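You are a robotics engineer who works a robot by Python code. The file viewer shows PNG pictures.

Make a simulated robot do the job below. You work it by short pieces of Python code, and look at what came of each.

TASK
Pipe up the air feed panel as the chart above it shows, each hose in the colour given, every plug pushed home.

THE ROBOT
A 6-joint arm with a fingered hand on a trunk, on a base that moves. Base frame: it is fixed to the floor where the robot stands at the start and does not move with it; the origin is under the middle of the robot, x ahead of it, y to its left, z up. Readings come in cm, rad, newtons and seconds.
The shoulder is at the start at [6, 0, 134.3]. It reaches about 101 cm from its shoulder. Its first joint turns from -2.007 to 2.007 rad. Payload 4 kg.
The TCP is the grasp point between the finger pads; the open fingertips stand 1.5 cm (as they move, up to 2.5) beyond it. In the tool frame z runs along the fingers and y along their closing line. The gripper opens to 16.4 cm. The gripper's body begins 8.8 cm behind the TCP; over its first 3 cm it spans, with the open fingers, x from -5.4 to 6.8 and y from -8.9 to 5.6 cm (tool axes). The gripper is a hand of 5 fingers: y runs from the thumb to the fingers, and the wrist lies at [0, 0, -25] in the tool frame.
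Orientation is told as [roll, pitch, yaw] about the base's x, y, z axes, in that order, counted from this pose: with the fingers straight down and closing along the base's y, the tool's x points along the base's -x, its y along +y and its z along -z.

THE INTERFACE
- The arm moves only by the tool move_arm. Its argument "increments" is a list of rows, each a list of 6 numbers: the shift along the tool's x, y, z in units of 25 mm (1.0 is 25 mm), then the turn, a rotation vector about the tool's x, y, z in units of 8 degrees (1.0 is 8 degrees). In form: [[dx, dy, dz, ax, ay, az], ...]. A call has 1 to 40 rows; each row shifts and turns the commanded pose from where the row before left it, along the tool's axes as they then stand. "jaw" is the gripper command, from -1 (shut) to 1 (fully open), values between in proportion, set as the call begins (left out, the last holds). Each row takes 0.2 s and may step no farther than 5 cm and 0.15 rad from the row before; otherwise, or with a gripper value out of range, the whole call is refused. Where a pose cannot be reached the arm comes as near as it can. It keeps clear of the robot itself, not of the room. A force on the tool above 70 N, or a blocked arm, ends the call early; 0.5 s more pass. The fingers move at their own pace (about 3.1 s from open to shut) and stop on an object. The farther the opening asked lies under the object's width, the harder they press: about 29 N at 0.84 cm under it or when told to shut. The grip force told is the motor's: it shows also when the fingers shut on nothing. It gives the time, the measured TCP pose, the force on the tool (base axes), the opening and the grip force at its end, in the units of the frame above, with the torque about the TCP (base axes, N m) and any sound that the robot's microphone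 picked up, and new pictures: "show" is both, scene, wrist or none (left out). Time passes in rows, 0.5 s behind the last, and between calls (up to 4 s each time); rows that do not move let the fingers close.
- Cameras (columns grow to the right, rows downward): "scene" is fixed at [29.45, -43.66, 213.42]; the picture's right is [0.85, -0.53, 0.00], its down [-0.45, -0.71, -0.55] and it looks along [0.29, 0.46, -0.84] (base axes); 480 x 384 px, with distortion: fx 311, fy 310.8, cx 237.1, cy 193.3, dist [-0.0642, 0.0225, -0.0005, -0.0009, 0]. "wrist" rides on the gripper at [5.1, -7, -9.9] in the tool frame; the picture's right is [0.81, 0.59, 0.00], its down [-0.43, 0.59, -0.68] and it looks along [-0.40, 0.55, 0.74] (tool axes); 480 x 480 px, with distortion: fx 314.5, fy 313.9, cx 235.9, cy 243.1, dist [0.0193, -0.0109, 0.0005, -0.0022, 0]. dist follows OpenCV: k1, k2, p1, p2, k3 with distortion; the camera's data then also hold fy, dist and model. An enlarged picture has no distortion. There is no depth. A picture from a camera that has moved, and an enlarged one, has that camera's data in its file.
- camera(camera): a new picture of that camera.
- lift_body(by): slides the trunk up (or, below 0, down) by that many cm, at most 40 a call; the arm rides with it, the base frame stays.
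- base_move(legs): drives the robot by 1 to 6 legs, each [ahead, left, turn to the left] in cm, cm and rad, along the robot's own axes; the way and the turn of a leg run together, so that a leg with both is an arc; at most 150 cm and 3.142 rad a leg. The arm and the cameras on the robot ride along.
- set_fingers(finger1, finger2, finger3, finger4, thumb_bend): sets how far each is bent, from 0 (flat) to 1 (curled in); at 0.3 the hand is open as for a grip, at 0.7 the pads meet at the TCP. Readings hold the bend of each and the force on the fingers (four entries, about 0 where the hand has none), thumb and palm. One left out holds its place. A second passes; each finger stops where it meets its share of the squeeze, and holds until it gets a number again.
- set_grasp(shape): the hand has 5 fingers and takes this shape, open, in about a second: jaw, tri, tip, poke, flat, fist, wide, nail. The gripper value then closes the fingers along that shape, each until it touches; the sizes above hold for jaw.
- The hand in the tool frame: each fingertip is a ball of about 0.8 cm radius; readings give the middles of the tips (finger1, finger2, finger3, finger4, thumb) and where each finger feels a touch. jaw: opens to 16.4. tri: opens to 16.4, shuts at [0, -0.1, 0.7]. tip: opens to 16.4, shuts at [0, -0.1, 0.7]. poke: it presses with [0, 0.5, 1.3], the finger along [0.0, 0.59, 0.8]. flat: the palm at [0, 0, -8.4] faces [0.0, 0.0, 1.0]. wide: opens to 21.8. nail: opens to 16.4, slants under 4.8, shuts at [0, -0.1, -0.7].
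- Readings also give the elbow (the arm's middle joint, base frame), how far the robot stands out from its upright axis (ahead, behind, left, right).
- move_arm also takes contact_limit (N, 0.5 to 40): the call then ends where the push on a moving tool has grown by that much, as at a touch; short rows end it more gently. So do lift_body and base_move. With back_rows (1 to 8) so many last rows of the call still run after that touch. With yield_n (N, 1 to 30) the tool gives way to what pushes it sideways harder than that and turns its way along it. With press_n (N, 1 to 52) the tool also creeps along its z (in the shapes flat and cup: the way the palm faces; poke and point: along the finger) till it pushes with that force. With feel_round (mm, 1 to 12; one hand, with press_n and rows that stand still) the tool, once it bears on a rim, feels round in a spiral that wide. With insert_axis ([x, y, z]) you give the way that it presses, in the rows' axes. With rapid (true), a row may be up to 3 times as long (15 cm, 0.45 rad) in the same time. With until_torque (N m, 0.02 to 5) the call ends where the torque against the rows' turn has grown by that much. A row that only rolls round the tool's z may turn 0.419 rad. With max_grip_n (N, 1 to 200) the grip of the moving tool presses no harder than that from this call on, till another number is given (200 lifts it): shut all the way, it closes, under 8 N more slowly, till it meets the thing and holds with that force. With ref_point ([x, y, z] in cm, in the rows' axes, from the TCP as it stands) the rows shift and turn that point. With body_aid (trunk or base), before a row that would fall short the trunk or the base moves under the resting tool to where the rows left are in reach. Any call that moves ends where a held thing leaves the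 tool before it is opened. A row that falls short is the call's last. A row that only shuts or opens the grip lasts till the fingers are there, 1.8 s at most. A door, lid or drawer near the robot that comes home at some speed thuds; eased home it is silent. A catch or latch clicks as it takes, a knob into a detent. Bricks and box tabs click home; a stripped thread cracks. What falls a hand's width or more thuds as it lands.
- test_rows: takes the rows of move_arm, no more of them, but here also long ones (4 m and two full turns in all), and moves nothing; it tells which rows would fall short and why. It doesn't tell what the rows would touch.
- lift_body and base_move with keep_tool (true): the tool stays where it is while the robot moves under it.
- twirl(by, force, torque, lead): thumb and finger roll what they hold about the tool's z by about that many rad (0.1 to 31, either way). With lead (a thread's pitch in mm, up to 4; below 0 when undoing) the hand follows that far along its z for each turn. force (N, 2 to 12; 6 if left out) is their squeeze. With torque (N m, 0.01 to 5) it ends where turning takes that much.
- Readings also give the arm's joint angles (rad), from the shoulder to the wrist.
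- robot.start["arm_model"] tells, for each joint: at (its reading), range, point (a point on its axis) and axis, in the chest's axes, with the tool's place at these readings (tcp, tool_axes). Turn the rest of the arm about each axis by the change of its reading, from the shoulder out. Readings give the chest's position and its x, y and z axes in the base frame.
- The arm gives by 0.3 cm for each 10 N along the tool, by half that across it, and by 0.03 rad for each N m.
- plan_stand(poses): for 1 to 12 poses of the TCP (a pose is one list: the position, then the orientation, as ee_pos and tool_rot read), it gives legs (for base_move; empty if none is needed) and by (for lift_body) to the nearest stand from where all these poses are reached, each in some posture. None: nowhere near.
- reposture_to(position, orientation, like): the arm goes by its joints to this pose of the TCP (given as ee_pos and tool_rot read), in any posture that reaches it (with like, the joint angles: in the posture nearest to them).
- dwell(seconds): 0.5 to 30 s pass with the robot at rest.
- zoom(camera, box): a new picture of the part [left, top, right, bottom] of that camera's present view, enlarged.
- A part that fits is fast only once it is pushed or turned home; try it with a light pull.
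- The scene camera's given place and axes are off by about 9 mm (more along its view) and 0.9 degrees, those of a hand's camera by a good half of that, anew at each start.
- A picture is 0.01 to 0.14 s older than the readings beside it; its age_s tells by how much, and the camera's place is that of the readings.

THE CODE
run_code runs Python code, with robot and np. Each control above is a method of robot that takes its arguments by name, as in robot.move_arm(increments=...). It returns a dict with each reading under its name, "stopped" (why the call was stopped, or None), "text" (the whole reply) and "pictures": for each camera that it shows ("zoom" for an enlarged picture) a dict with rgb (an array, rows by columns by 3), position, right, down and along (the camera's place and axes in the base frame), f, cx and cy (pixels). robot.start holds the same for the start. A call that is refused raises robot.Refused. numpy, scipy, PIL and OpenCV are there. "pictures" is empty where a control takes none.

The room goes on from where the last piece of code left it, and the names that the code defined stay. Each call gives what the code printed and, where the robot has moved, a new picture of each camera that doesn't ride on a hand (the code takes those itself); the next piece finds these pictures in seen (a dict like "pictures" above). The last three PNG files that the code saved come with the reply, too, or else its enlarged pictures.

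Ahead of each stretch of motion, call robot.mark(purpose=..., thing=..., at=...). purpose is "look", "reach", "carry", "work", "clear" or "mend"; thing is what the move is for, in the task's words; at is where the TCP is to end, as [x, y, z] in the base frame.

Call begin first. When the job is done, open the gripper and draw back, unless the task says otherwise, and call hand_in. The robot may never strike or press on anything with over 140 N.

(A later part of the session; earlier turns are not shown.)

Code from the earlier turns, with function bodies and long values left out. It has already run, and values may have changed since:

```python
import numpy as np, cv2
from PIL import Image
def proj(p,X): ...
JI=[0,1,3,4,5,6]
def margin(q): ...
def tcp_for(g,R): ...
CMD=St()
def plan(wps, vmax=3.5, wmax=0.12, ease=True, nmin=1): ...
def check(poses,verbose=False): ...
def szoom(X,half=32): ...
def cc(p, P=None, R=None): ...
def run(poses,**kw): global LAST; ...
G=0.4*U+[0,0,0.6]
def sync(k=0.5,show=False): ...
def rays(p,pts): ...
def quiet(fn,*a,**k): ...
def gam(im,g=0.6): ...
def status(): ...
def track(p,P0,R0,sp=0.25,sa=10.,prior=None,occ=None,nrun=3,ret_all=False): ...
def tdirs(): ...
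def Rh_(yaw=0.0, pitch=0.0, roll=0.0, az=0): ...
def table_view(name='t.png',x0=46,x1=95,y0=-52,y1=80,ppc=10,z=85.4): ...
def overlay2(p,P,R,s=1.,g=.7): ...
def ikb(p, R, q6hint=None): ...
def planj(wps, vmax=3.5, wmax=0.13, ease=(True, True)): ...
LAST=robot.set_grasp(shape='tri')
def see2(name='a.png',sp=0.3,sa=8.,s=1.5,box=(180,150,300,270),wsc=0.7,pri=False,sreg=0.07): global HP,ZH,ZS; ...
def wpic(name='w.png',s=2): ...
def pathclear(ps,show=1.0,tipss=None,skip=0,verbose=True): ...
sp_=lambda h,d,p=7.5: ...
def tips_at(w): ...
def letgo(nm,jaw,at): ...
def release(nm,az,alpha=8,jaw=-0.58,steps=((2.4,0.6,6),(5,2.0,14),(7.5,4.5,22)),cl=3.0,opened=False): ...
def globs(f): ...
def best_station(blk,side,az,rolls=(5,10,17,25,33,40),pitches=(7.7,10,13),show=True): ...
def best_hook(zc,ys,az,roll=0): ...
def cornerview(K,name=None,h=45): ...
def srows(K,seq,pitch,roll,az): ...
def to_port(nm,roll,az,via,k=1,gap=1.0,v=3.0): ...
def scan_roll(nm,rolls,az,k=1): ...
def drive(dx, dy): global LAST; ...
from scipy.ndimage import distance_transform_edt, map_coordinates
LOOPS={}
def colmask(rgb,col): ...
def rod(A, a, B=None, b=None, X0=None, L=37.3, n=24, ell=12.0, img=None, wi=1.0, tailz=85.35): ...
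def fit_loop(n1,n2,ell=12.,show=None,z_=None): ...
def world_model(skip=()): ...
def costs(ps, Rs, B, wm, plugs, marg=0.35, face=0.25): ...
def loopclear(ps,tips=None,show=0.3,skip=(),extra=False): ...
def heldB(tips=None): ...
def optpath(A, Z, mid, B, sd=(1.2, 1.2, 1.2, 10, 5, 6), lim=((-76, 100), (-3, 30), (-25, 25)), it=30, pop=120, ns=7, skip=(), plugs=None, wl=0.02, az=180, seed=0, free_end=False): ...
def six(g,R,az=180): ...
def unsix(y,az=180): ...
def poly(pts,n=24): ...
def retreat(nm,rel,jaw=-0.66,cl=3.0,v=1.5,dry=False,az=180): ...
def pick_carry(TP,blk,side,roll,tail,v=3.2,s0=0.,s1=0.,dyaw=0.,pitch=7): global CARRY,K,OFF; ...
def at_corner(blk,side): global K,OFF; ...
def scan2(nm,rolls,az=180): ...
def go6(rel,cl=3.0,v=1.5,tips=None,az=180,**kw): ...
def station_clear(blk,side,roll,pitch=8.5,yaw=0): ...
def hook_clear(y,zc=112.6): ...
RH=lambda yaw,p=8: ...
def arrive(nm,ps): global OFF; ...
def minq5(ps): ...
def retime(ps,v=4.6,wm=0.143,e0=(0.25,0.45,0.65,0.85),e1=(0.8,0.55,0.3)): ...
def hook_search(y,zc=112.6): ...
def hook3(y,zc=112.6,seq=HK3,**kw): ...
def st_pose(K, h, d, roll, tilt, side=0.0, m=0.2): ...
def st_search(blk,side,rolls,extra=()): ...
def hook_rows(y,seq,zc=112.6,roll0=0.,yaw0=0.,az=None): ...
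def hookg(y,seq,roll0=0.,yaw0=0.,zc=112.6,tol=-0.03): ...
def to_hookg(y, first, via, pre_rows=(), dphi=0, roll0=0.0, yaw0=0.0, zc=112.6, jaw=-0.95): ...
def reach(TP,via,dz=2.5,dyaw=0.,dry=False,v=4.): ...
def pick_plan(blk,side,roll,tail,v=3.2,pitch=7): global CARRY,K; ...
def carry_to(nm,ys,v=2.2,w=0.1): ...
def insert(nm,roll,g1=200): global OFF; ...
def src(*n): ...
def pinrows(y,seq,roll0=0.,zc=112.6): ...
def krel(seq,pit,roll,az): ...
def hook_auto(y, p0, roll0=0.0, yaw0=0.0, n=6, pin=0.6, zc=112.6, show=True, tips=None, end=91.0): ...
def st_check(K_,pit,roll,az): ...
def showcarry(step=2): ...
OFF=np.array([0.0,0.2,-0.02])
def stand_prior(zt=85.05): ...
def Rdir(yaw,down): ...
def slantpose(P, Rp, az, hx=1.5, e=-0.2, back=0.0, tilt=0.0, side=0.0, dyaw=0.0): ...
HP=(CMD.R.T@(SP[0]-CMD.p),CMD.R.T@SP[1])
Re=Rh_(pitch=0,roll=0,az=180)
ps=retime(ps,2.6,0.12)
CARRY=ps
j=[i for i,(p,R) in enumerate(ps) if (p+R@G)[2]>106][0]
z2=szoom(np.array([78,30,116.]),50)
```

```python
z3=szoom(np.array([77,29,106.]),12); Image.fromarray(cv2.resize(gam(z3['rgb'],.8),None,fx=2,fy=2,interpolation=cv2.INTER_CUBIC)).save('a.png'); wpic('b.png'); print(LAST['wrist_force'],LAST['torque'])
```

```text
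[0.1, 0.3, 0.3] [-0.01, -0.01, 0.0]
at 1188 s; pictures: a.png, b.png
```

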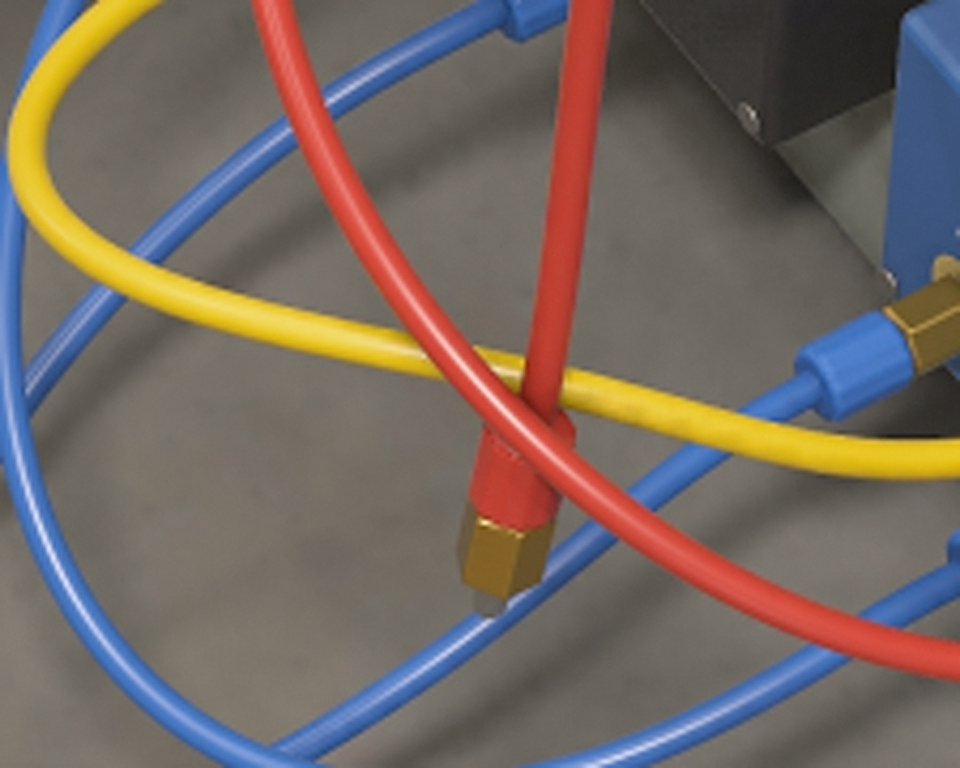

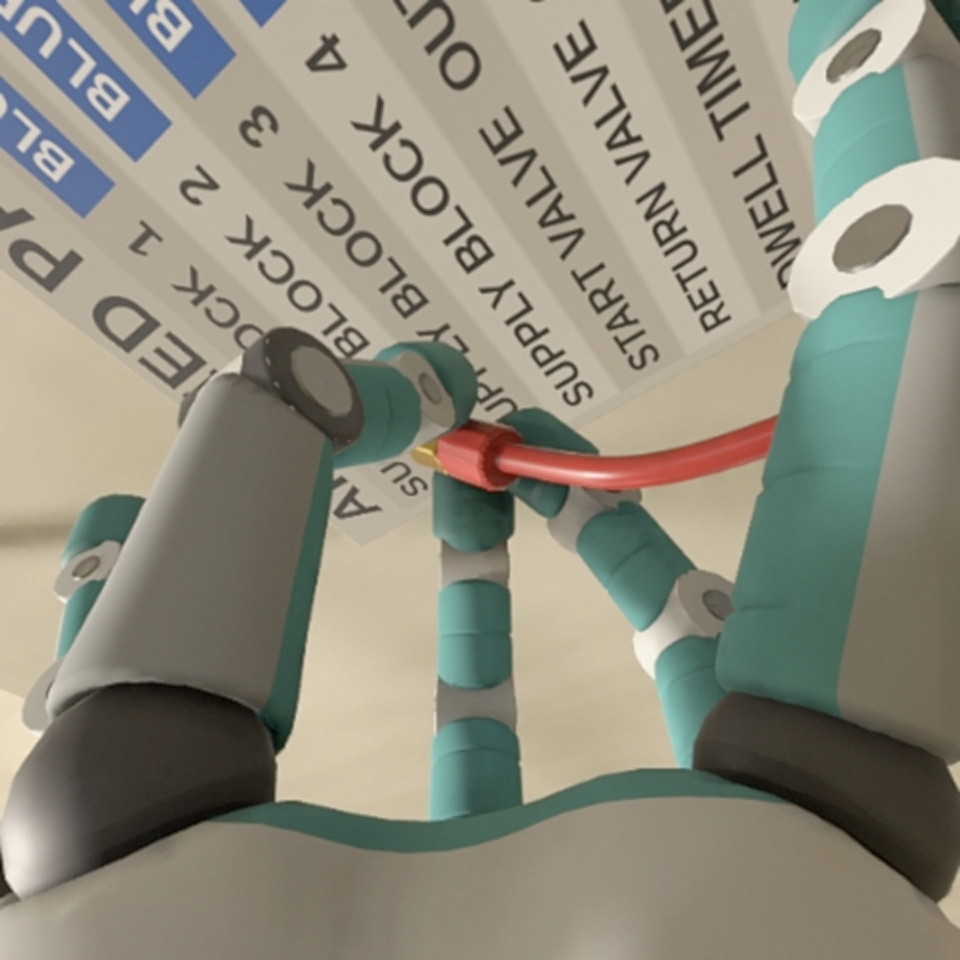

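```python
R=CMD.R.copy(); ps=plan([((84.8,27.8,138),R),((88,22.5,135.5),R)],2.5,0.1,True); check(ps)
robot.mark(purpose='mend',thing='red hose: free its far plug from the loops',at=[88,22.5,135.5])
quiet(run,ps); status(); tdirs(); z3=szoom(np.array([80,26,102.]),18); Image.fromarray(cv2.resize(gam(z3['rgb'],.8),None,fx=2,fy=2,interpolation=cv2.INTER_CUBIC)).save('a.png'); wpic('b.png')
```

```text
rows 8 margin 29 deg, max dq 0.06, min|q5| 24, end q [  7.  22.  98. -15. -32. -78.]
t 1190.9 tcp [ 87.38  22.69 135.5 ] F [ 0.   0.7 -0.6] ff [0.1, 2.7, 5.2, 0.0, 6.1] w 1.15  
    f2 [0.55 0.88 0.59]>[-0.28 -0.38 -0.16] | f3 [-0.77  1.    0.62]>[ 0.23 -0.4   0.07] | th [-0.02 -1.22  0.55]>[-0.07  0.35  0.12]
at 1192 s; pictures: scene, a.png, b.png
```

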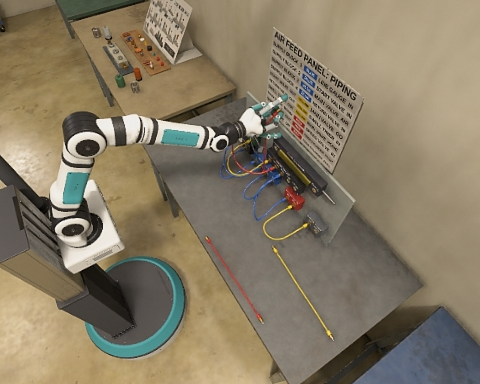

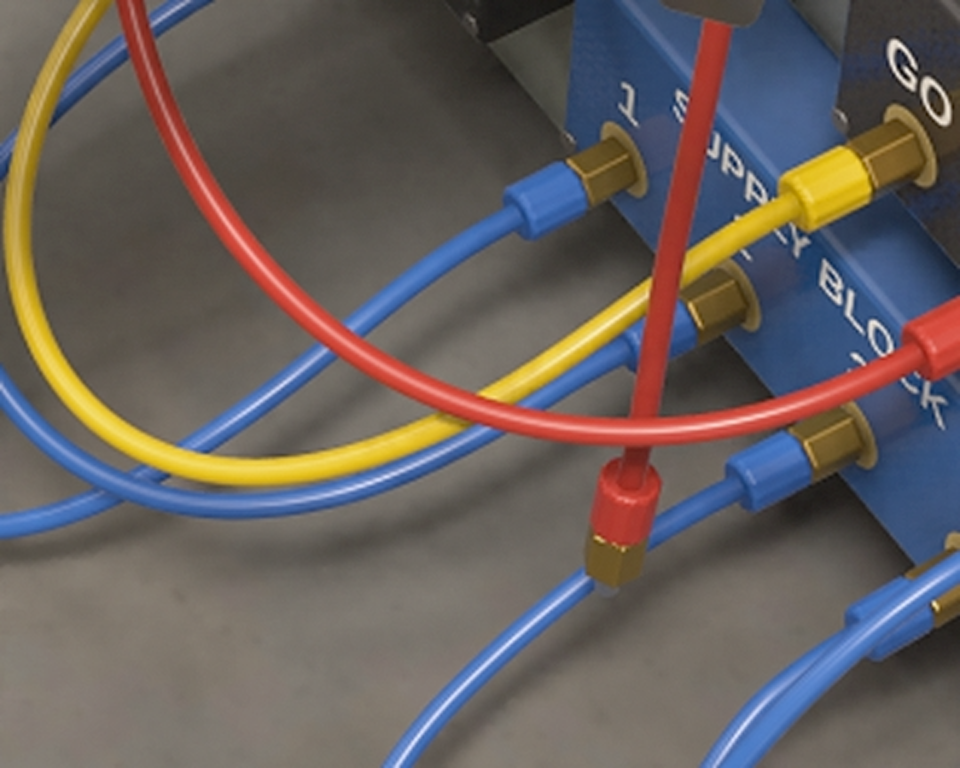

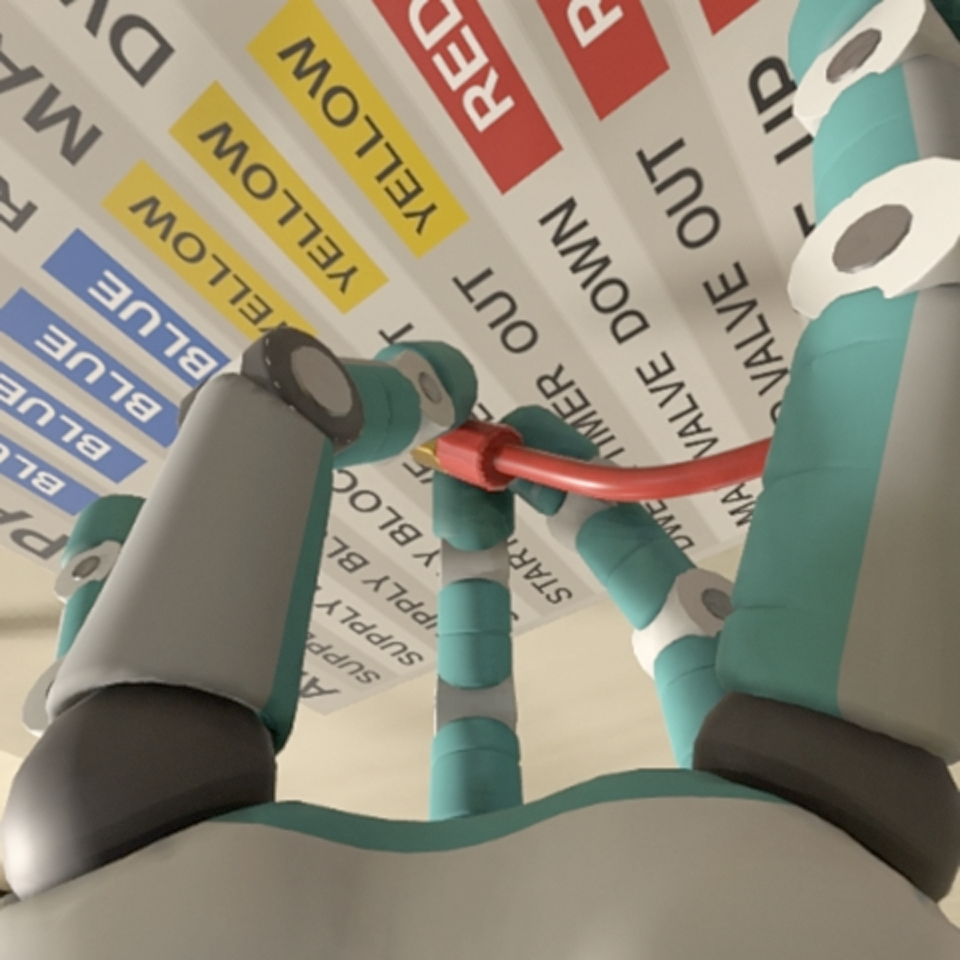

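```python
ps=plan([((88.2,24.0,136.5),R),((88.2,24.2,141),R),((88,24.2,145.5),R)],1.6,0.1,True); check(ps)
quiet(run,ps); status(); tdirs(); z3=szoom(np.array([80,26,106.]),22); Image.fromarray(cv2.resize(gam(z3['rgb'],.8),None,fx=2,fy=2,interpolation=cv2.INTER_CUBIC)).save('b.png'); im=see2(sp=.2,sa=8)
```

```text
rows 9 margin 35 deg, max dq 0.04, min|q5| 19, end q [  5.  17.  91. -18. -19. -73.]
t 1195.6 tcp [ 87.59  24.39 144.23] F [0.8 0.7 0.3] ff [0.0, 0.1, 0.0, 0.1, 0.0] w 1.09 stopped in row 9: the held thing left the tool; the commanded pose is now the measured one ['heard: thud, thud']
    f2 [0.77 0.95 0.46]>None | f3 [-0.68  0.81  0.5 ]>None | th [-0.01 -1.11  0.52]>None
scores [15.6, 15.6] sreg [0.04 0.02] P [-0.44 -0.3   1.42] a [-0.707 -0.015  0.708] phi 45.0 e 0.33 hexahead 0.98 | f2(n0.18 d1.24 F0.1) f3(n-0.82 d1.37 F0.0) th(n-0.33 d0.89 F0.0)
at 1196 s; pictures: scene, b.png, a.png
```

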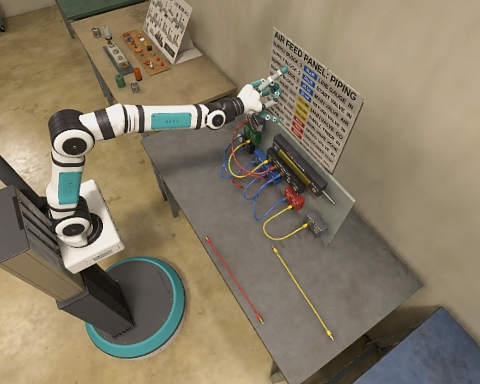

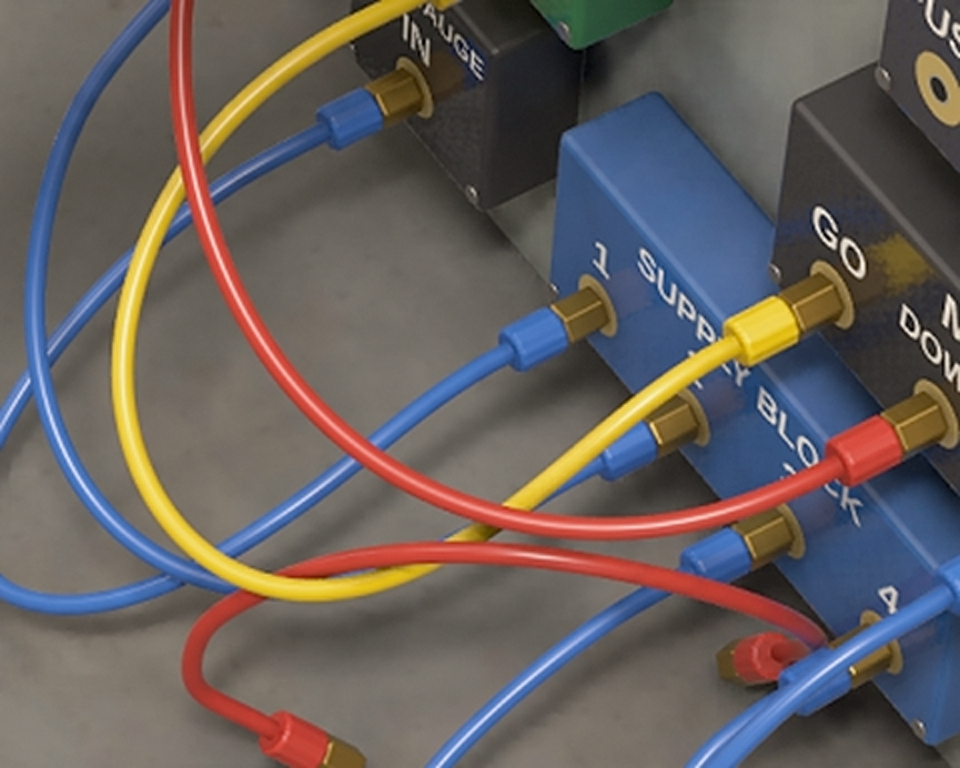

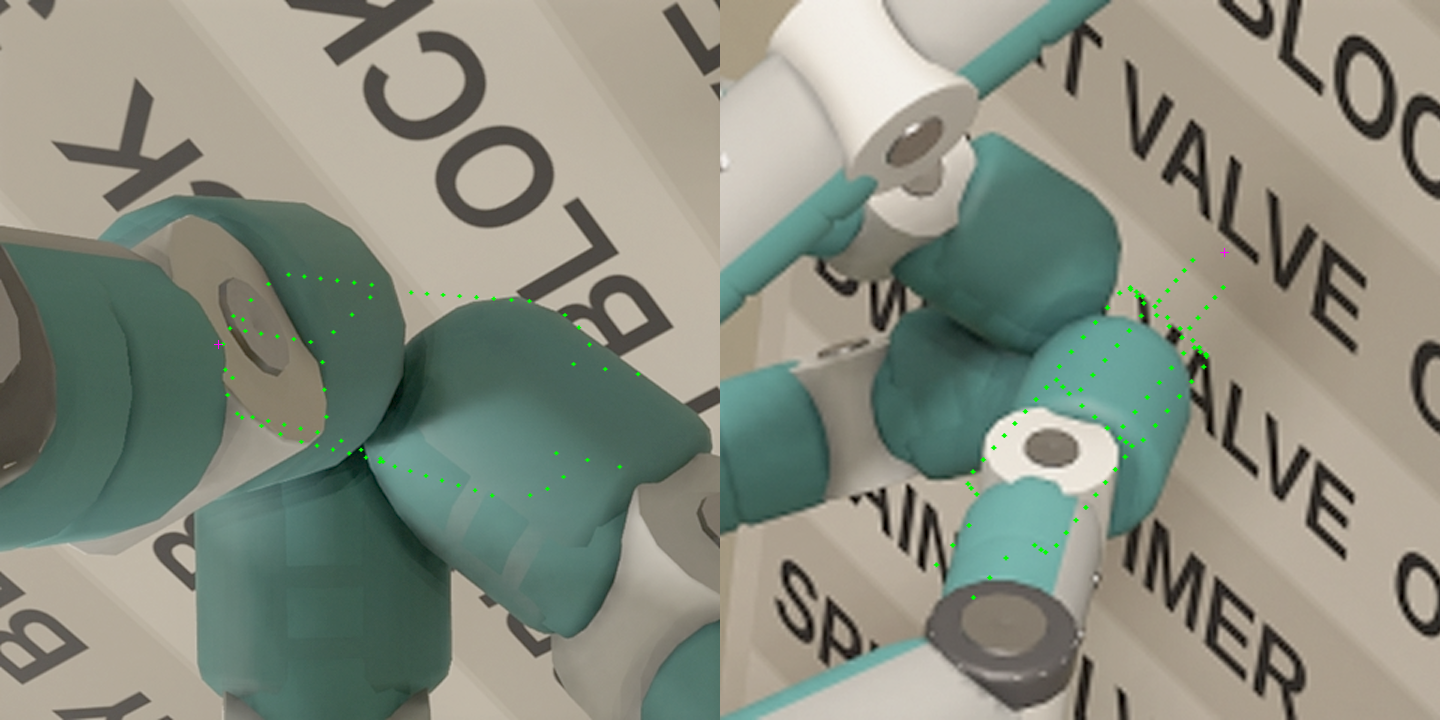

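```python
z2=szoom(np.array([80,26,91.]),22); Image.fromarray(cv2.resize(gam(z2['rgb'],.75),None,fx=2.5,fy=2.5,interpolation=cv2.INTER_CUBIC)).save('a.png'); z3=szoom(np.array([87,20,90.]),10); Image.fromarray(cv2.resize(gam(z3['rgb'],.65),None,fx=2,fy=2,interpolation=cv2.INTER_CUBIC)).save('b.png'); table_view('t.png'); print(LAST['fingertips'],LAST['grip_width'])
```

```text
[[11.11, -3.51, -0.91], [0.77, 0.95, 0.46], [-0.68, 0.81, 0.5], [-10.99, -3.61, -0.85], [-0.01, -1.11, 0.52]] 1.09
at 1196 s; pictures: a.png, b.png, t.png
```

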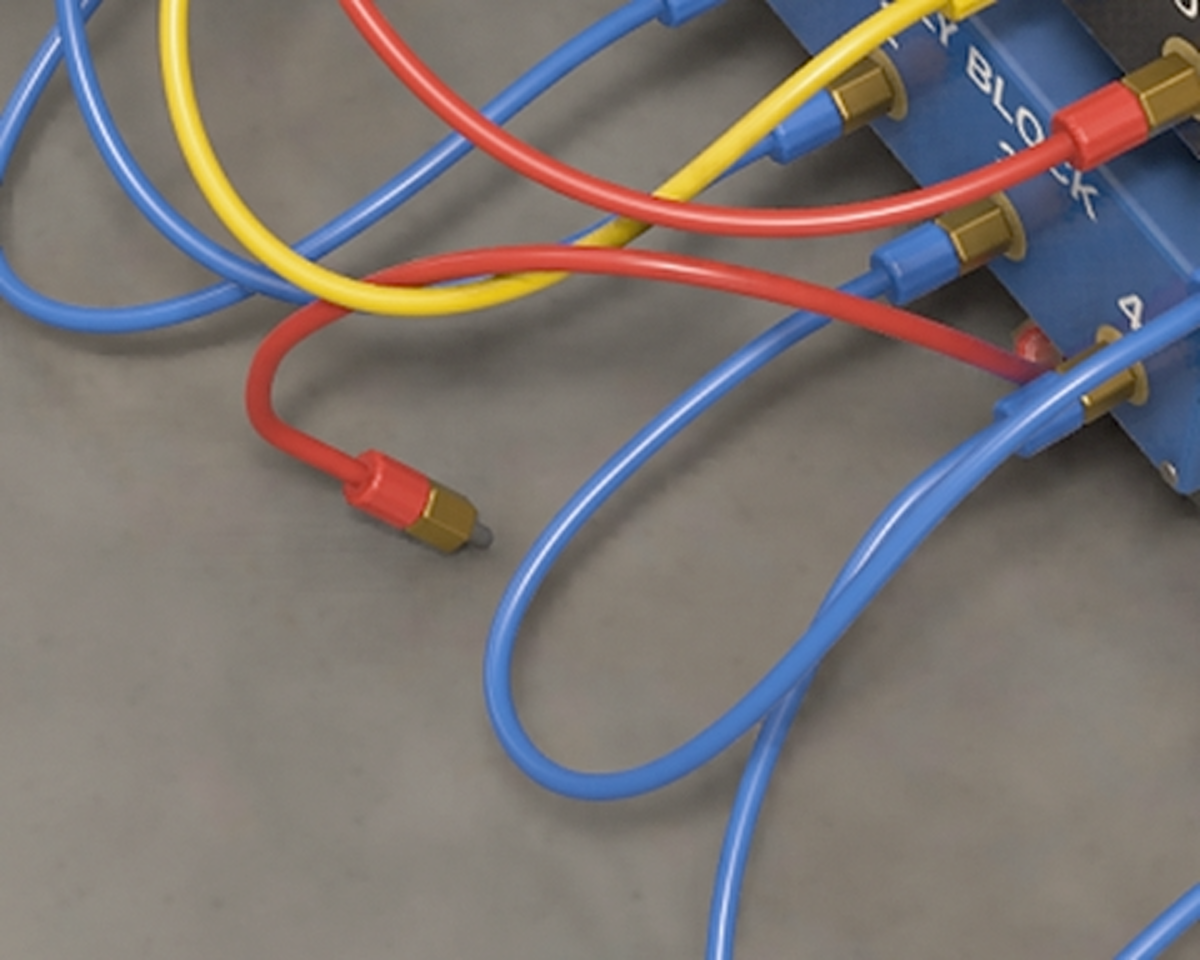

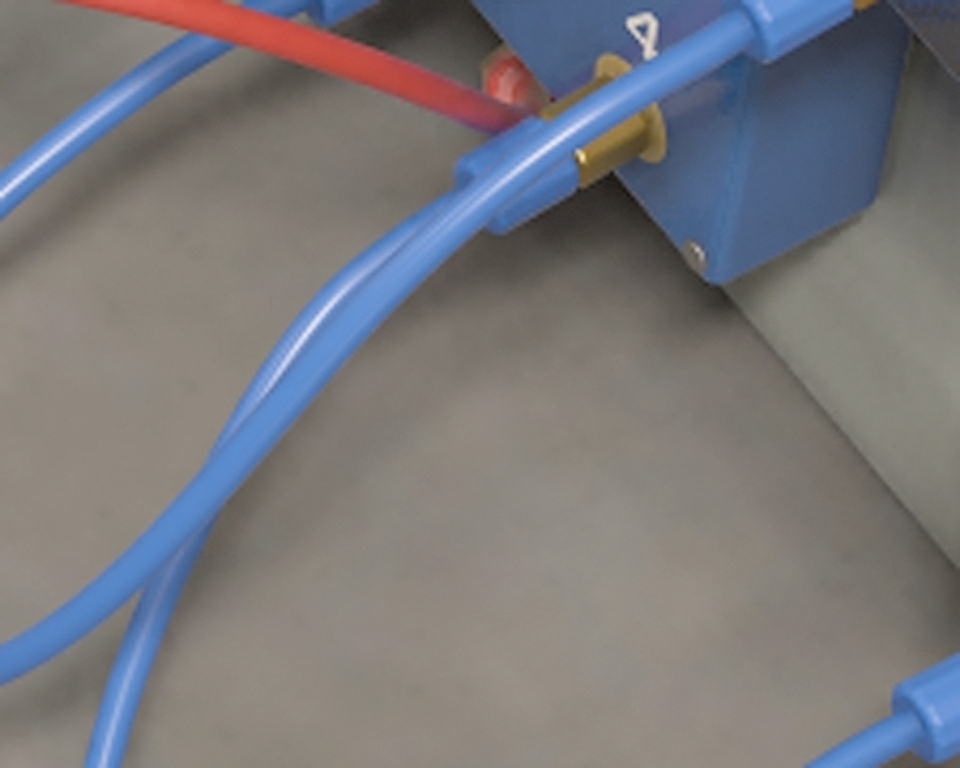

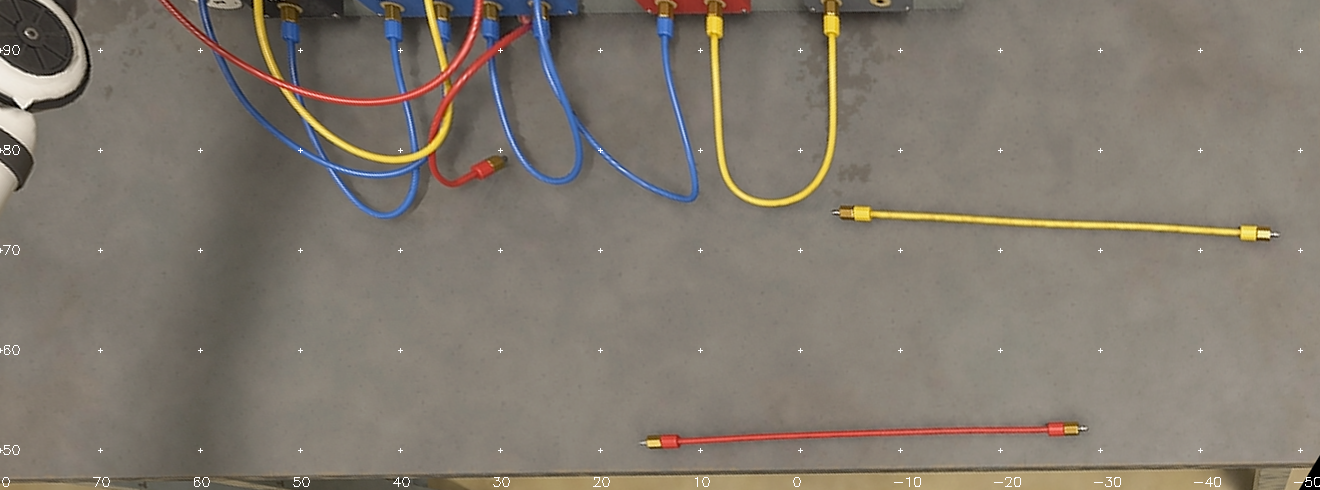

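```python
def zray(z_,uv,sc=2.5): 
    d=rays(z_,np.array([uv],float)/sc)[0]; return np.array(z_['position']),d/np.linalg.norm(d)
def atz(z_,uv,z,sc=2.5): o,d=zray(z_,uv,sc); return o+d*(z-o[2])/d[2]
pin=atz(z2,(482,537),85.3); print('pin',pin.round(1))
for uv,zs in (((355,475),(86,87,88,89)),((262,410),(88,90,92,94)),((275,345),(92,94,96,98)),((380,280),(96,98,100)),((480,262),(99,101,103)),((590,258),(100,101,102,103)),((720,275),(98,100,102)),((830,300),(95,97,99)),((1030,372),(90,92,94)),((1035,340),(86,87,88))):
    print(uv,[atz(z2,uv,z).round(1).tolist() for z in zs])
best=[]
for dn in (20,40,60):
    sb=atz(z2,(355,475),85.3+3.75*np.sin(np.radians(dn))); a=pin-sb; a/=np.linalg.norm(a); R_=Rdir(np.degrees(np.arctan2(a[1],a[0])),dn); P_=pin-0.755*R_[:,0]; z_=szoom(P_-1.5*R_[:,0],7)
    s,P_,R_=track(z_,P_,R_,0.3,8,stand_prior()); a=R_[:,0]; print(round(s,1),P_.round(2),'yaw %.1f down %.1f'%(np.degrees(np.arctan2(a[1],a[0])),np.degrees(np.arcsin(-a[2])))); best.append((s,P_,R_,z_))
s,P_,R_,z_=max(best,key=lambda b:b[0]); SP=(P_,R_); Image.fromarray(overlay2(z_,P_,R_,1.5)).save('a.png')
```

```text
pin [79.3 29.5 85.3]
(355, 475) [[77.4, 32.1, 86.0], [77.0, 31.5, 87.0], [76.7, 30.9, 88.0], [76.3, 30.3, 89.0]]
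(262, 410) [[75.8, 33.5, 88.0], [75.1, 32.3, 90.0], [74.3, 31.0, 92.0], [73.6, 29.8, 94.0]]
(275, 345) [[75.5, 32.4, 92.0], [74.7, 31.1, 94.0], [74.0, 29.9, 96.0], [73.2, 28.6, 98.0]]
(380, 280) [[76.8, 30.2, 96.0], [76.0, 29.0, 98.0], [75.2, 27.7, 100.0]]
(480, 262) [[77.6, 27.7, 99.0], [76.8, 26.4, 101.0], [75.9, 25.2, 103.0]]
(590, 258) [[79.2, 26.0, 100.0], [78.8, 25.4, 101.0], [78.3, 24.7, 102.0], [77.9, 24.1, 103.0]]
(720, 275) [[82.2, 25.4, 98.0], [81.3, 24.2, 100.0], [80.4, 23.0, 102.0]]
(830, 300) [[85.2, 25.4, 95.0], [84.3, 24.3, 97.0], [83.4, 23.1, 99.0]]
(1030, 372) [[90.3, 24.4, 90.0], [89.3, 23.3, 92.0], [88.3, 22.2, 94.0]]
(1035, 340) [[92.9, 27.3, 86.0], [92.4, 26.7, 87.0], [91.9, 26.2, 88.0]]
50.1 [78.83 29.81 85.75] yaw -34.2 down 37.7
52.3 [78.82 29.81 85.77] yaw -33.5 down 38.5
49.3 [78.81 29.81 85.77] yaw -33.8 down 38.5
at 1196 s; pictures: a.png
```

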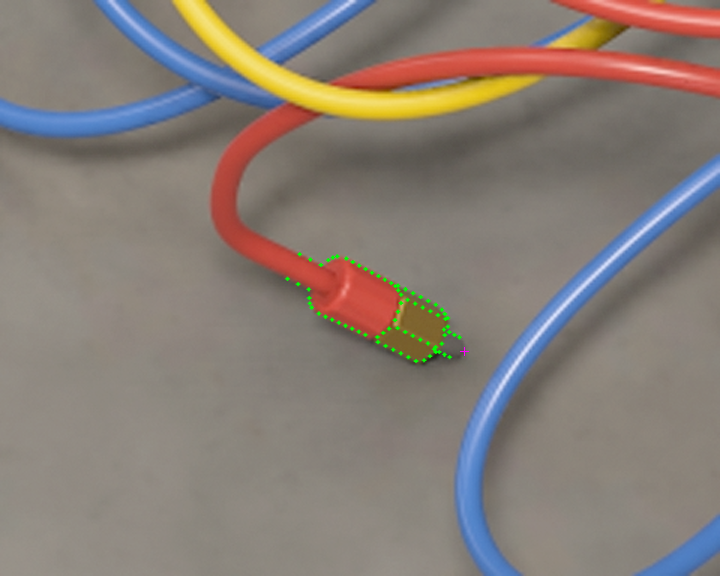

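```python
sync(0.7); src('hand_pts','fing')
R=Rh_(pitch=12,roll=18,yaw=-8,az=180)
ps,m,_,_=planj([(np.array([74.,28,130]),0.3),(np.array([66.,31,110]),0.75),(np.array([68.,31.7,95.2]),R)],4.,0.14); ps=retime(ps,4.,0.14); m=check(ps); PRE=ps
for g_,p_ in (((76,30.5,93.5),12),((60,36,92),50),((50,41,90),80),((43,44,90),85),((52,66,87.5),88)):
    R_=Rh_(pitch=p_,yaw=-20,az=180); q=ikb(tcp_for(np.array(g_,float),R_),R_)[0]; print(g_,np.degrees(q[JI]).round(0),'m %.0f'%np.degrees(margin(q)))
```

```text
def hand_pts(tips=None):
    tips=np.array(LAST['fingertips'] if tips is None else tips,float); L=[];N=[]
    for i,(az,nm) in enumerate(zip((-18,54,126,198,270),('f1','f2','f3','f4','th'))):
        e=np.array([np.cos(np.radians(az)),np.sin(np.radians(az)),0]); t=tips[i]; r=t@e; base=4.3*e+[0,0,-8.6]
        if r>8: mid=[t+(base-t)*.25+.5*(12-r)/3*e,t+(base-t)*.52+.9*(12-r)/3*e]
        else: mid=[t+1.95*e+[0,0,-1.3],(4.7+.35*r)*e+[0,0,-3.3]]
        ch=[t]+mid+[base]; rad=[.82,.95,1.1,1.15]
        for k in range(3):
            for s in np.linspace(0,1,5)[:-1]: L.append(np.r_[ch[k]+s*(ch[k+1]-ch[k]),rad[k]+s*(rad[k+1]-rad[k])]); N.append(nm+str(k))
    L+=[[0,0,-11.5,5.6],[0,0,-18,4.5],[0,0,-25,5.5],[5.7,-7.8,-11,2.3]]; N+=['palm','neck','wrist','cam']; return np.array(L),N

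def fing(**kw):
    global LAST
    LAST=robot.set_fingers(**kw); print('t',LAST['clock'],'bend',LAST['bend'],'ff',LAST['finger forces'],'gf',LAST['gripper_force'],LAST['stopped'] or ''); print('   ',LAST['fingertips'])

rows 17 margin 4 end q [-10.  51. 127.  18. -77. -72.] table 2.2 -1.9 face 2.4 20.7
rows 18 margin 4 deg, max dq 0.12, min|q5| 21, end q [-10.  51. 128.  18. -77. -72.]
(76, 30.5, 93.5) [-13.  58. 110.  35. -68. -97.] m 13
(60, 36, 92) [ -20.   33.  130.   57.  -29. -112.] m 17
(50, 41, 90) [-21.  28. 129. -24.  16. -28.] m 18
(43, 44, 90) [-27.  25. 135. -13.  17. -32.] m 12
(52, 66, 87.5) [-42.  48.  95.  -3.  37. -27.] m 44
at 1196 s; pictures: none, as the robot has not moved
```

```python
R=Rh_(pitch=20,roll=10,yaw=-8,az=180)
ps,m,_,_=planj([(np.array([74.,28,130]),0.3),(np.array([66.5,31,110]),0.75),(np.array([68.,31.7,96.]),R)],4.,0.14); ps=retime(ps,4.,0.14); m=check(ps)
def jawtips(r): return [[r*np.cos(np.radians(a)),r*np.sin(np.radians(a)),0.7] for a in (-18,54,126,198,270)]
c=pathclear(ps,2,(jawtips(2.8),)); lc=loopclear(ps,jawtips(2.8),1.0)
if m>0.05 and c>0.5 and not lc:
    robot.mark(purpose='mend',thing='red hose (fallen among the loops)',at=[75.5,31,93])
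    LAST=robot.set_grasp(shape='jaw'); print(LAST['stopped'])
    quiet(run,ps,jaw=-0.5,max_grip_n=200); status(); print(LAST['fingertips']); sync(0.6); wpic('b.png')
```

```text
rows 17 margin 6 end q [-10.  44. 130.  18. -64. -82.] table 3.6 -0.4 face 2.4 19.5
rows 18 margin 6 deg, max dq 0.11, min|q5| 21, end q [-10.  44. 130.  18. -64. -82.]
clear {}
loops {}
None
t 1201.0 tcp [67.46 31.97 96.24] F [0.1 0.2 0.3] ff [0.1, 0.0, 0.0, 0.0, 0.0] w 4.03  
[[2.7, -0.93, 0.58], [1.6, 2.27, 0.69], [-1.74, 2.28, 0.75], [-2.72, -0.94, 0.62], [-0.01, -2.92, 0.73]]
at 1201 s; pictures: scene, b.png
```

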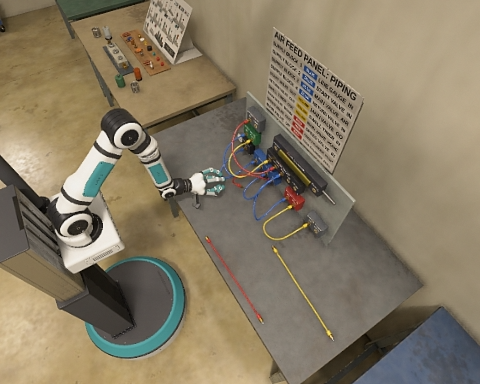

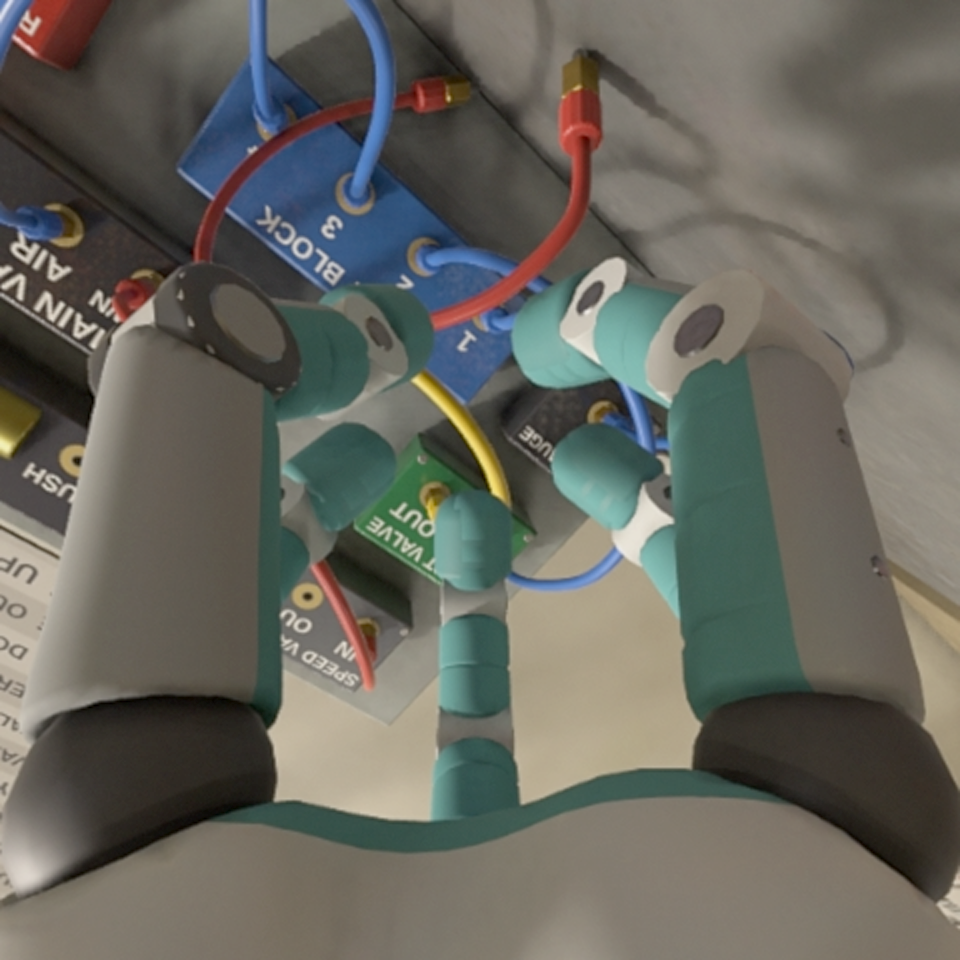

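```python
pw=cc(robot.camera(camera='wrist')['pictures']['wrist']); z2=szoom(np.array([80,26,91.]),22)
def centre_dt(im,col):
    m=colmask(im,col); return distance_transform_edt(~m)-distance_transform_edt(m)
dw=centre_dt(pw['rgb'],'red'); pts=[]
for uv,(z0,z1) in (((355,475),(86,89.5)),((300,450),(86.5,91)),((262,410),(88,93)),((258,375),(89,95)),((275,345),(90,97)),((315,315),(92,99)),((720,275),(96,103)),((830,300),(93,101)),((930,335),(91,98)),((1010,368),(89,95))):
    zs=np.arange(z0,z1,0.05); X=np.array([atz(z2,uv,z) for z in zs]); v=map_coordinates(cv2.GaussianBlur(dw.astype(np.float32),(0,0),1),proj(pw,X)[:,::-1].T,order=1); i=np.argmin(v); print(uv,X[i].round(1),'%.1f'%v[i]); pts.append(X[i])
Image.fromarray(cv2.resize(gam(z2['rgb'],.75),None,fx=2.5,fy=2.5,interpolation=cv2.INTER_CUBIC)).save('a.png')
im=cv2.resize(gam(pw['rgb'],.7),None,fx=2,fy=2,interpolation=cv2.INTER_CUBIC)
for X in pts: cv2.circle(im,tuple((proj(pw,X)[0]*2+.5).round().astype(int).tolist()),4,(0,255,0),-1)
for k in (('S2','START_IN'),('START_OUT','GO')):
    for uv in proj(pw,LOOPS[k]+OFF): cv2.circle(im,tuple((uv*2+.5).round().astype(int).tolist()),3,(255,0,255),-1)
Image.fromarray(im).save('b.png')
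```

```text
(355, 475) [76.7 30.9 87.9] -5.9
(300, 450) [75.6 31.5 88.9] -4.6
(262, 410) [74.8 31.9 90.6] -4.8
(258, 375) [74.6 31.6 92.4] -3.8
(275, 345) [74.7 31.1 94. ] -3.5
(315, 315) [75.9 31.4 94. ] -3.5
(720, 275) [ 80.1  22.6 102.7] 0.3
(830, 300) [83.2 22.9 99.4] -4.5
(930, 335) [85.3 22.1 97.5] -2.2
(1010, 368) [87.7 22.2 94.6] -1.9
at 1201 s; pictures: a.png, b.png
```

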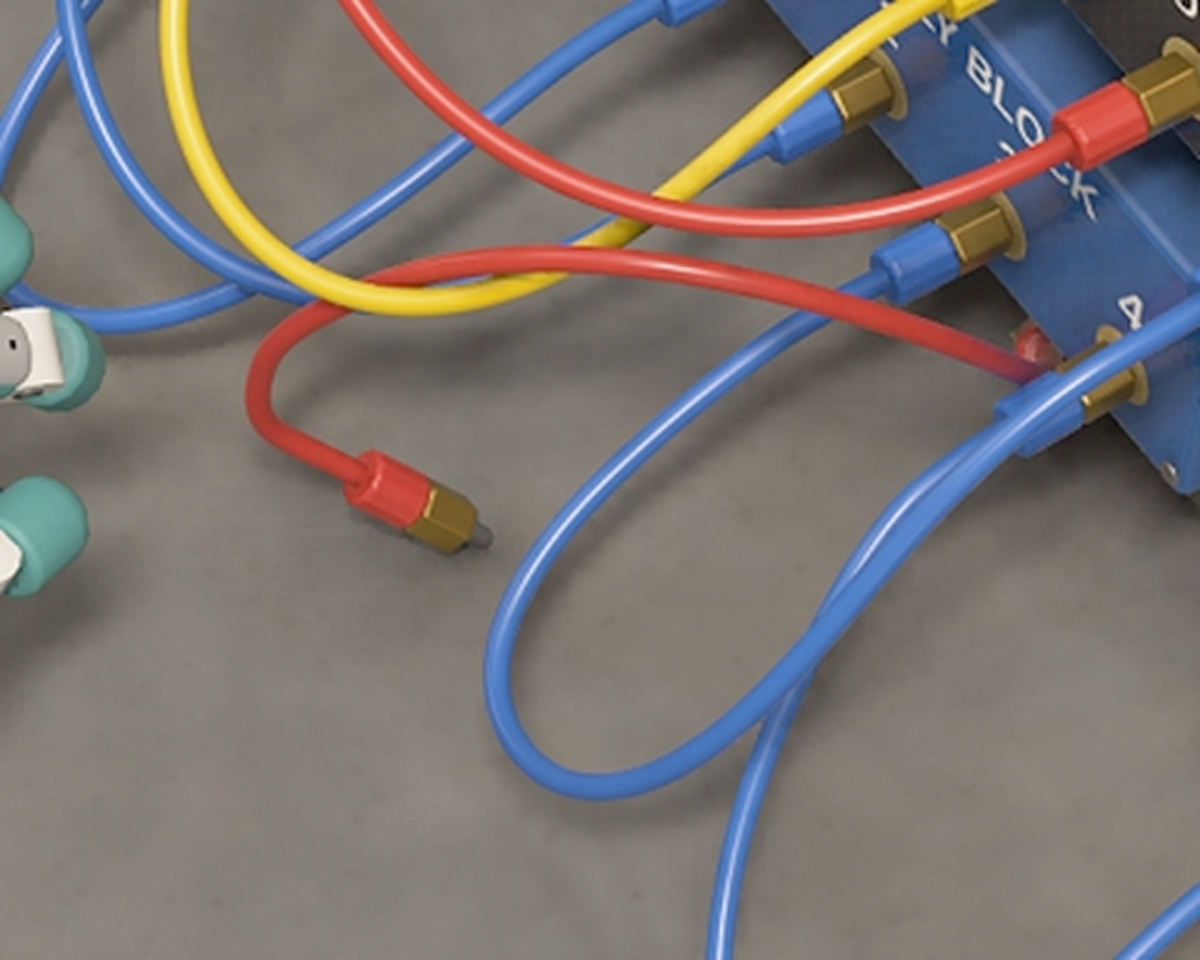

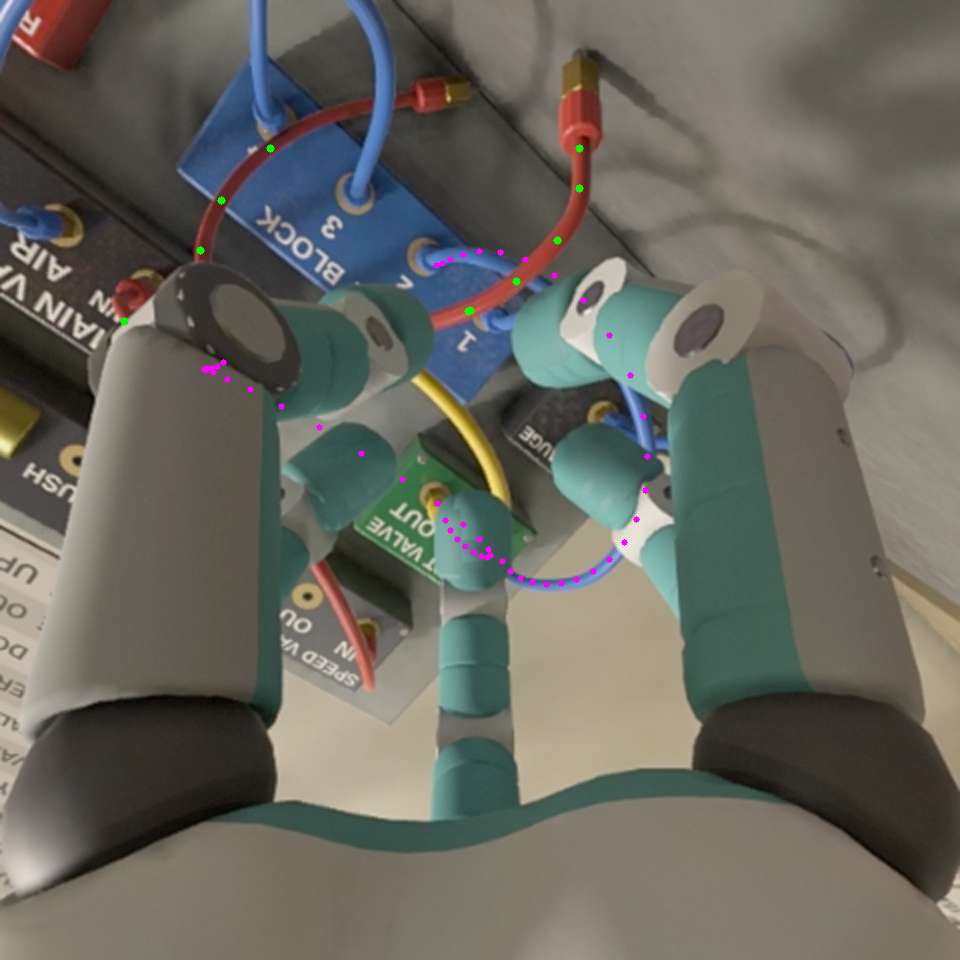

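```python
R=Rh_(pitch=15,roll=13,yaw=-6,az=180); H=np.array([74.6,31.65,92.3]); p=H-R@np.array([0,0.65,-0.4]); g=p+R@G
ps=plan([(g-3.0*R[:,2],R),(g,R)],1.6,0.1,True); m=check(ps); pathclear(ps,2.5,(None,)); loopclear(ps,None,0.5)
quiet(run,ps,contact_limit=3.5); status(); tdirs(); wpic('b.png'); z3=szoom(np.array([75,31,93.]),14); Image.fromarray(cv2.resize(gam(z3['rgb'],.75),None,fx=2,fy=2,interpolation=cv2.INTER_CUBIC)).save('a.png')
```

```text
rows 8 margin 12 deg, max dq 0.05, min|q5| 65, end q [ -6.  57. 114.  12. -66. -79.]
clear {'ca-TABLE': (0.51, 7), 'f1-TABLE': (1.3, 7)}
loops {'f2-S2': (-0.1, 'row 7', 'f20', '13cm')}
t 1205.0 tcp [74.89 30.99 92.06] F [ 0.3 -0.2 -0.8] ff [0.0, 0.0, 0.0, 0.0, 0.0] w 4.03  
    f1 [ 2.7  -0.93  0.58]>None | f2 [1.6  2.27 0.69]>None | f3 [-1.74  2.28  0.75]>None | f4 [-2.72 -0.94  0.62]>None | th [-0.01 -2.92  0.73]>None
at 1205 s; pictures: scene, b.png, a.png
```

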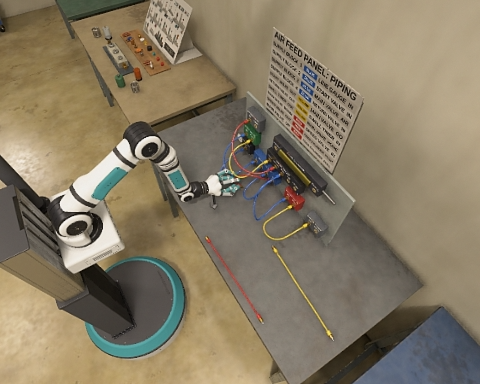

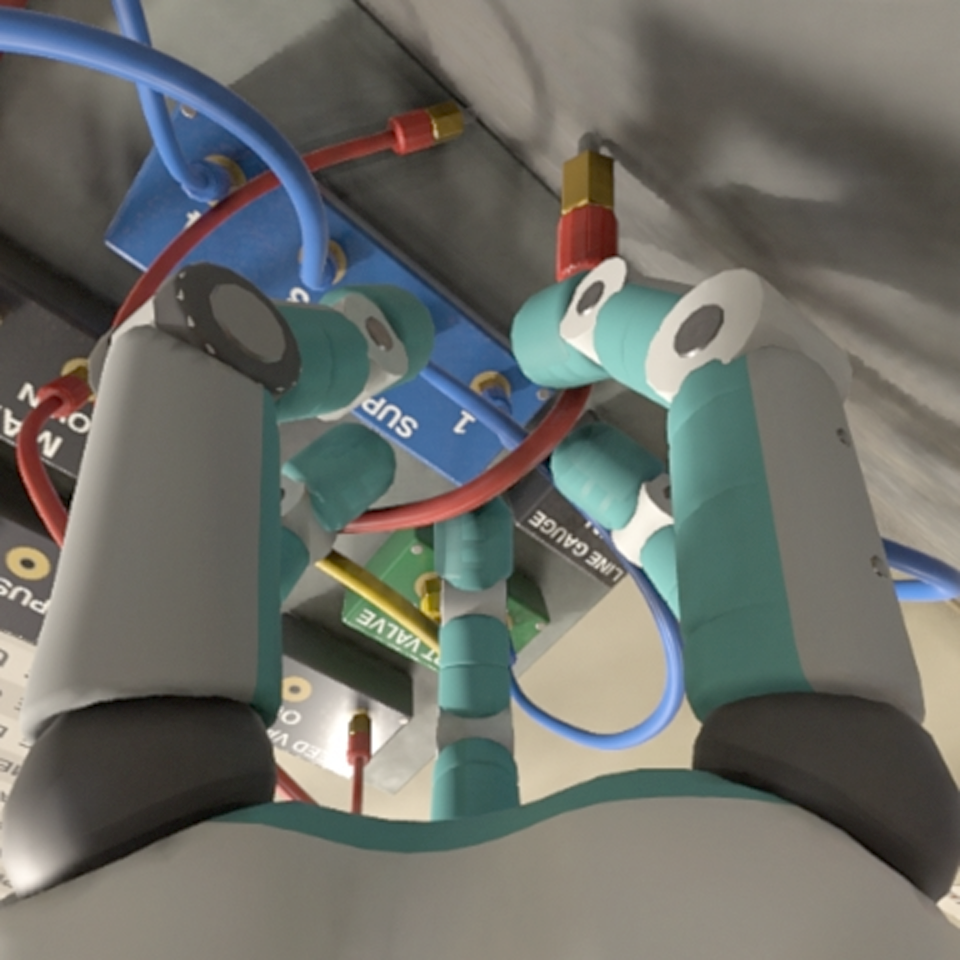

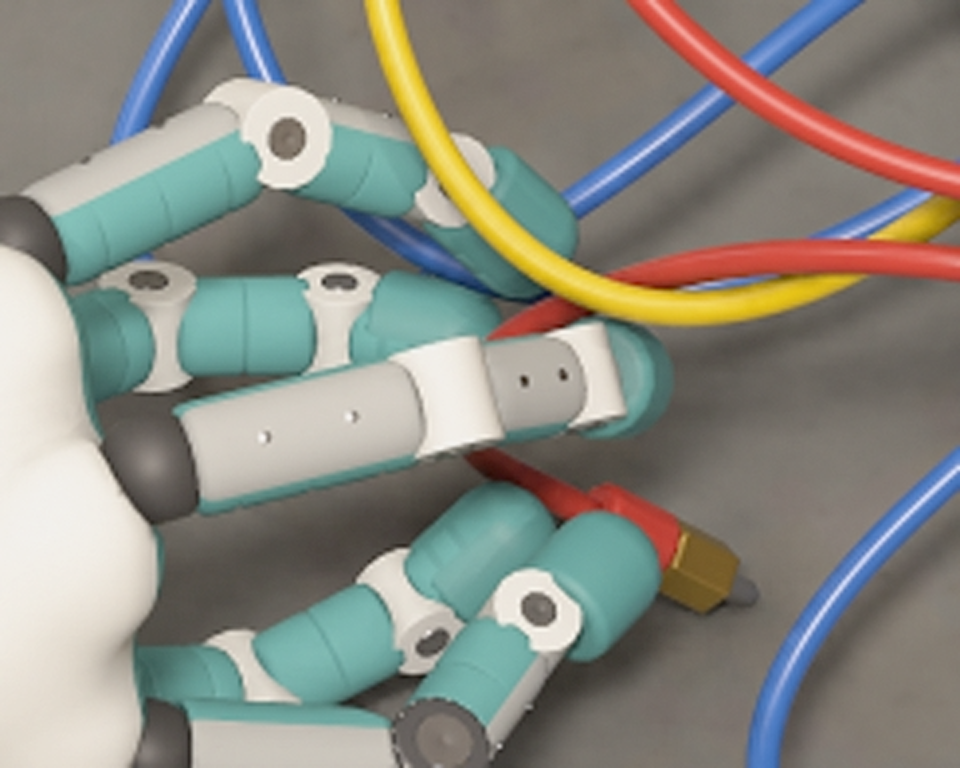

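```python
p=CMD.p+0.4*CMD.R[:,2]; quiet(run,[(p,CMD.R.copy())]); quiet(run,[(p,CMD.R.copy())]*2,jaw=-1,max_grip_n=20); status(); tdirs(); print(LAST['gripper_force'])
wpic('b.png'); z3=szoom(np.array([75,31,93.]),14); Image.fromarray(cv2.resize(gam(z3['rgb'],.75),None,fx=2,fy=2,interpolation=cv2.INTER_CUBIC)).save('a.png')
```

```text
t 1207.7 tcp [75.27 30.95 91.95] F [ 0. -0. -0.] ff [0.1, 0.1, 0.0, 0.0, 0.1] w 0.01  
    f1 [ 1.08 -0.38  1.22]>None | f2 [0.69 0.82 1.2 ]>None | f3 [-0.5   0.66  1.11]>None | f4 [-1.17 -0.28  1.17]>None | th [ 0.08 -0.59  1.  ]>None
10.0
at 1208 s; pictures: scene, b.png, a.png
```

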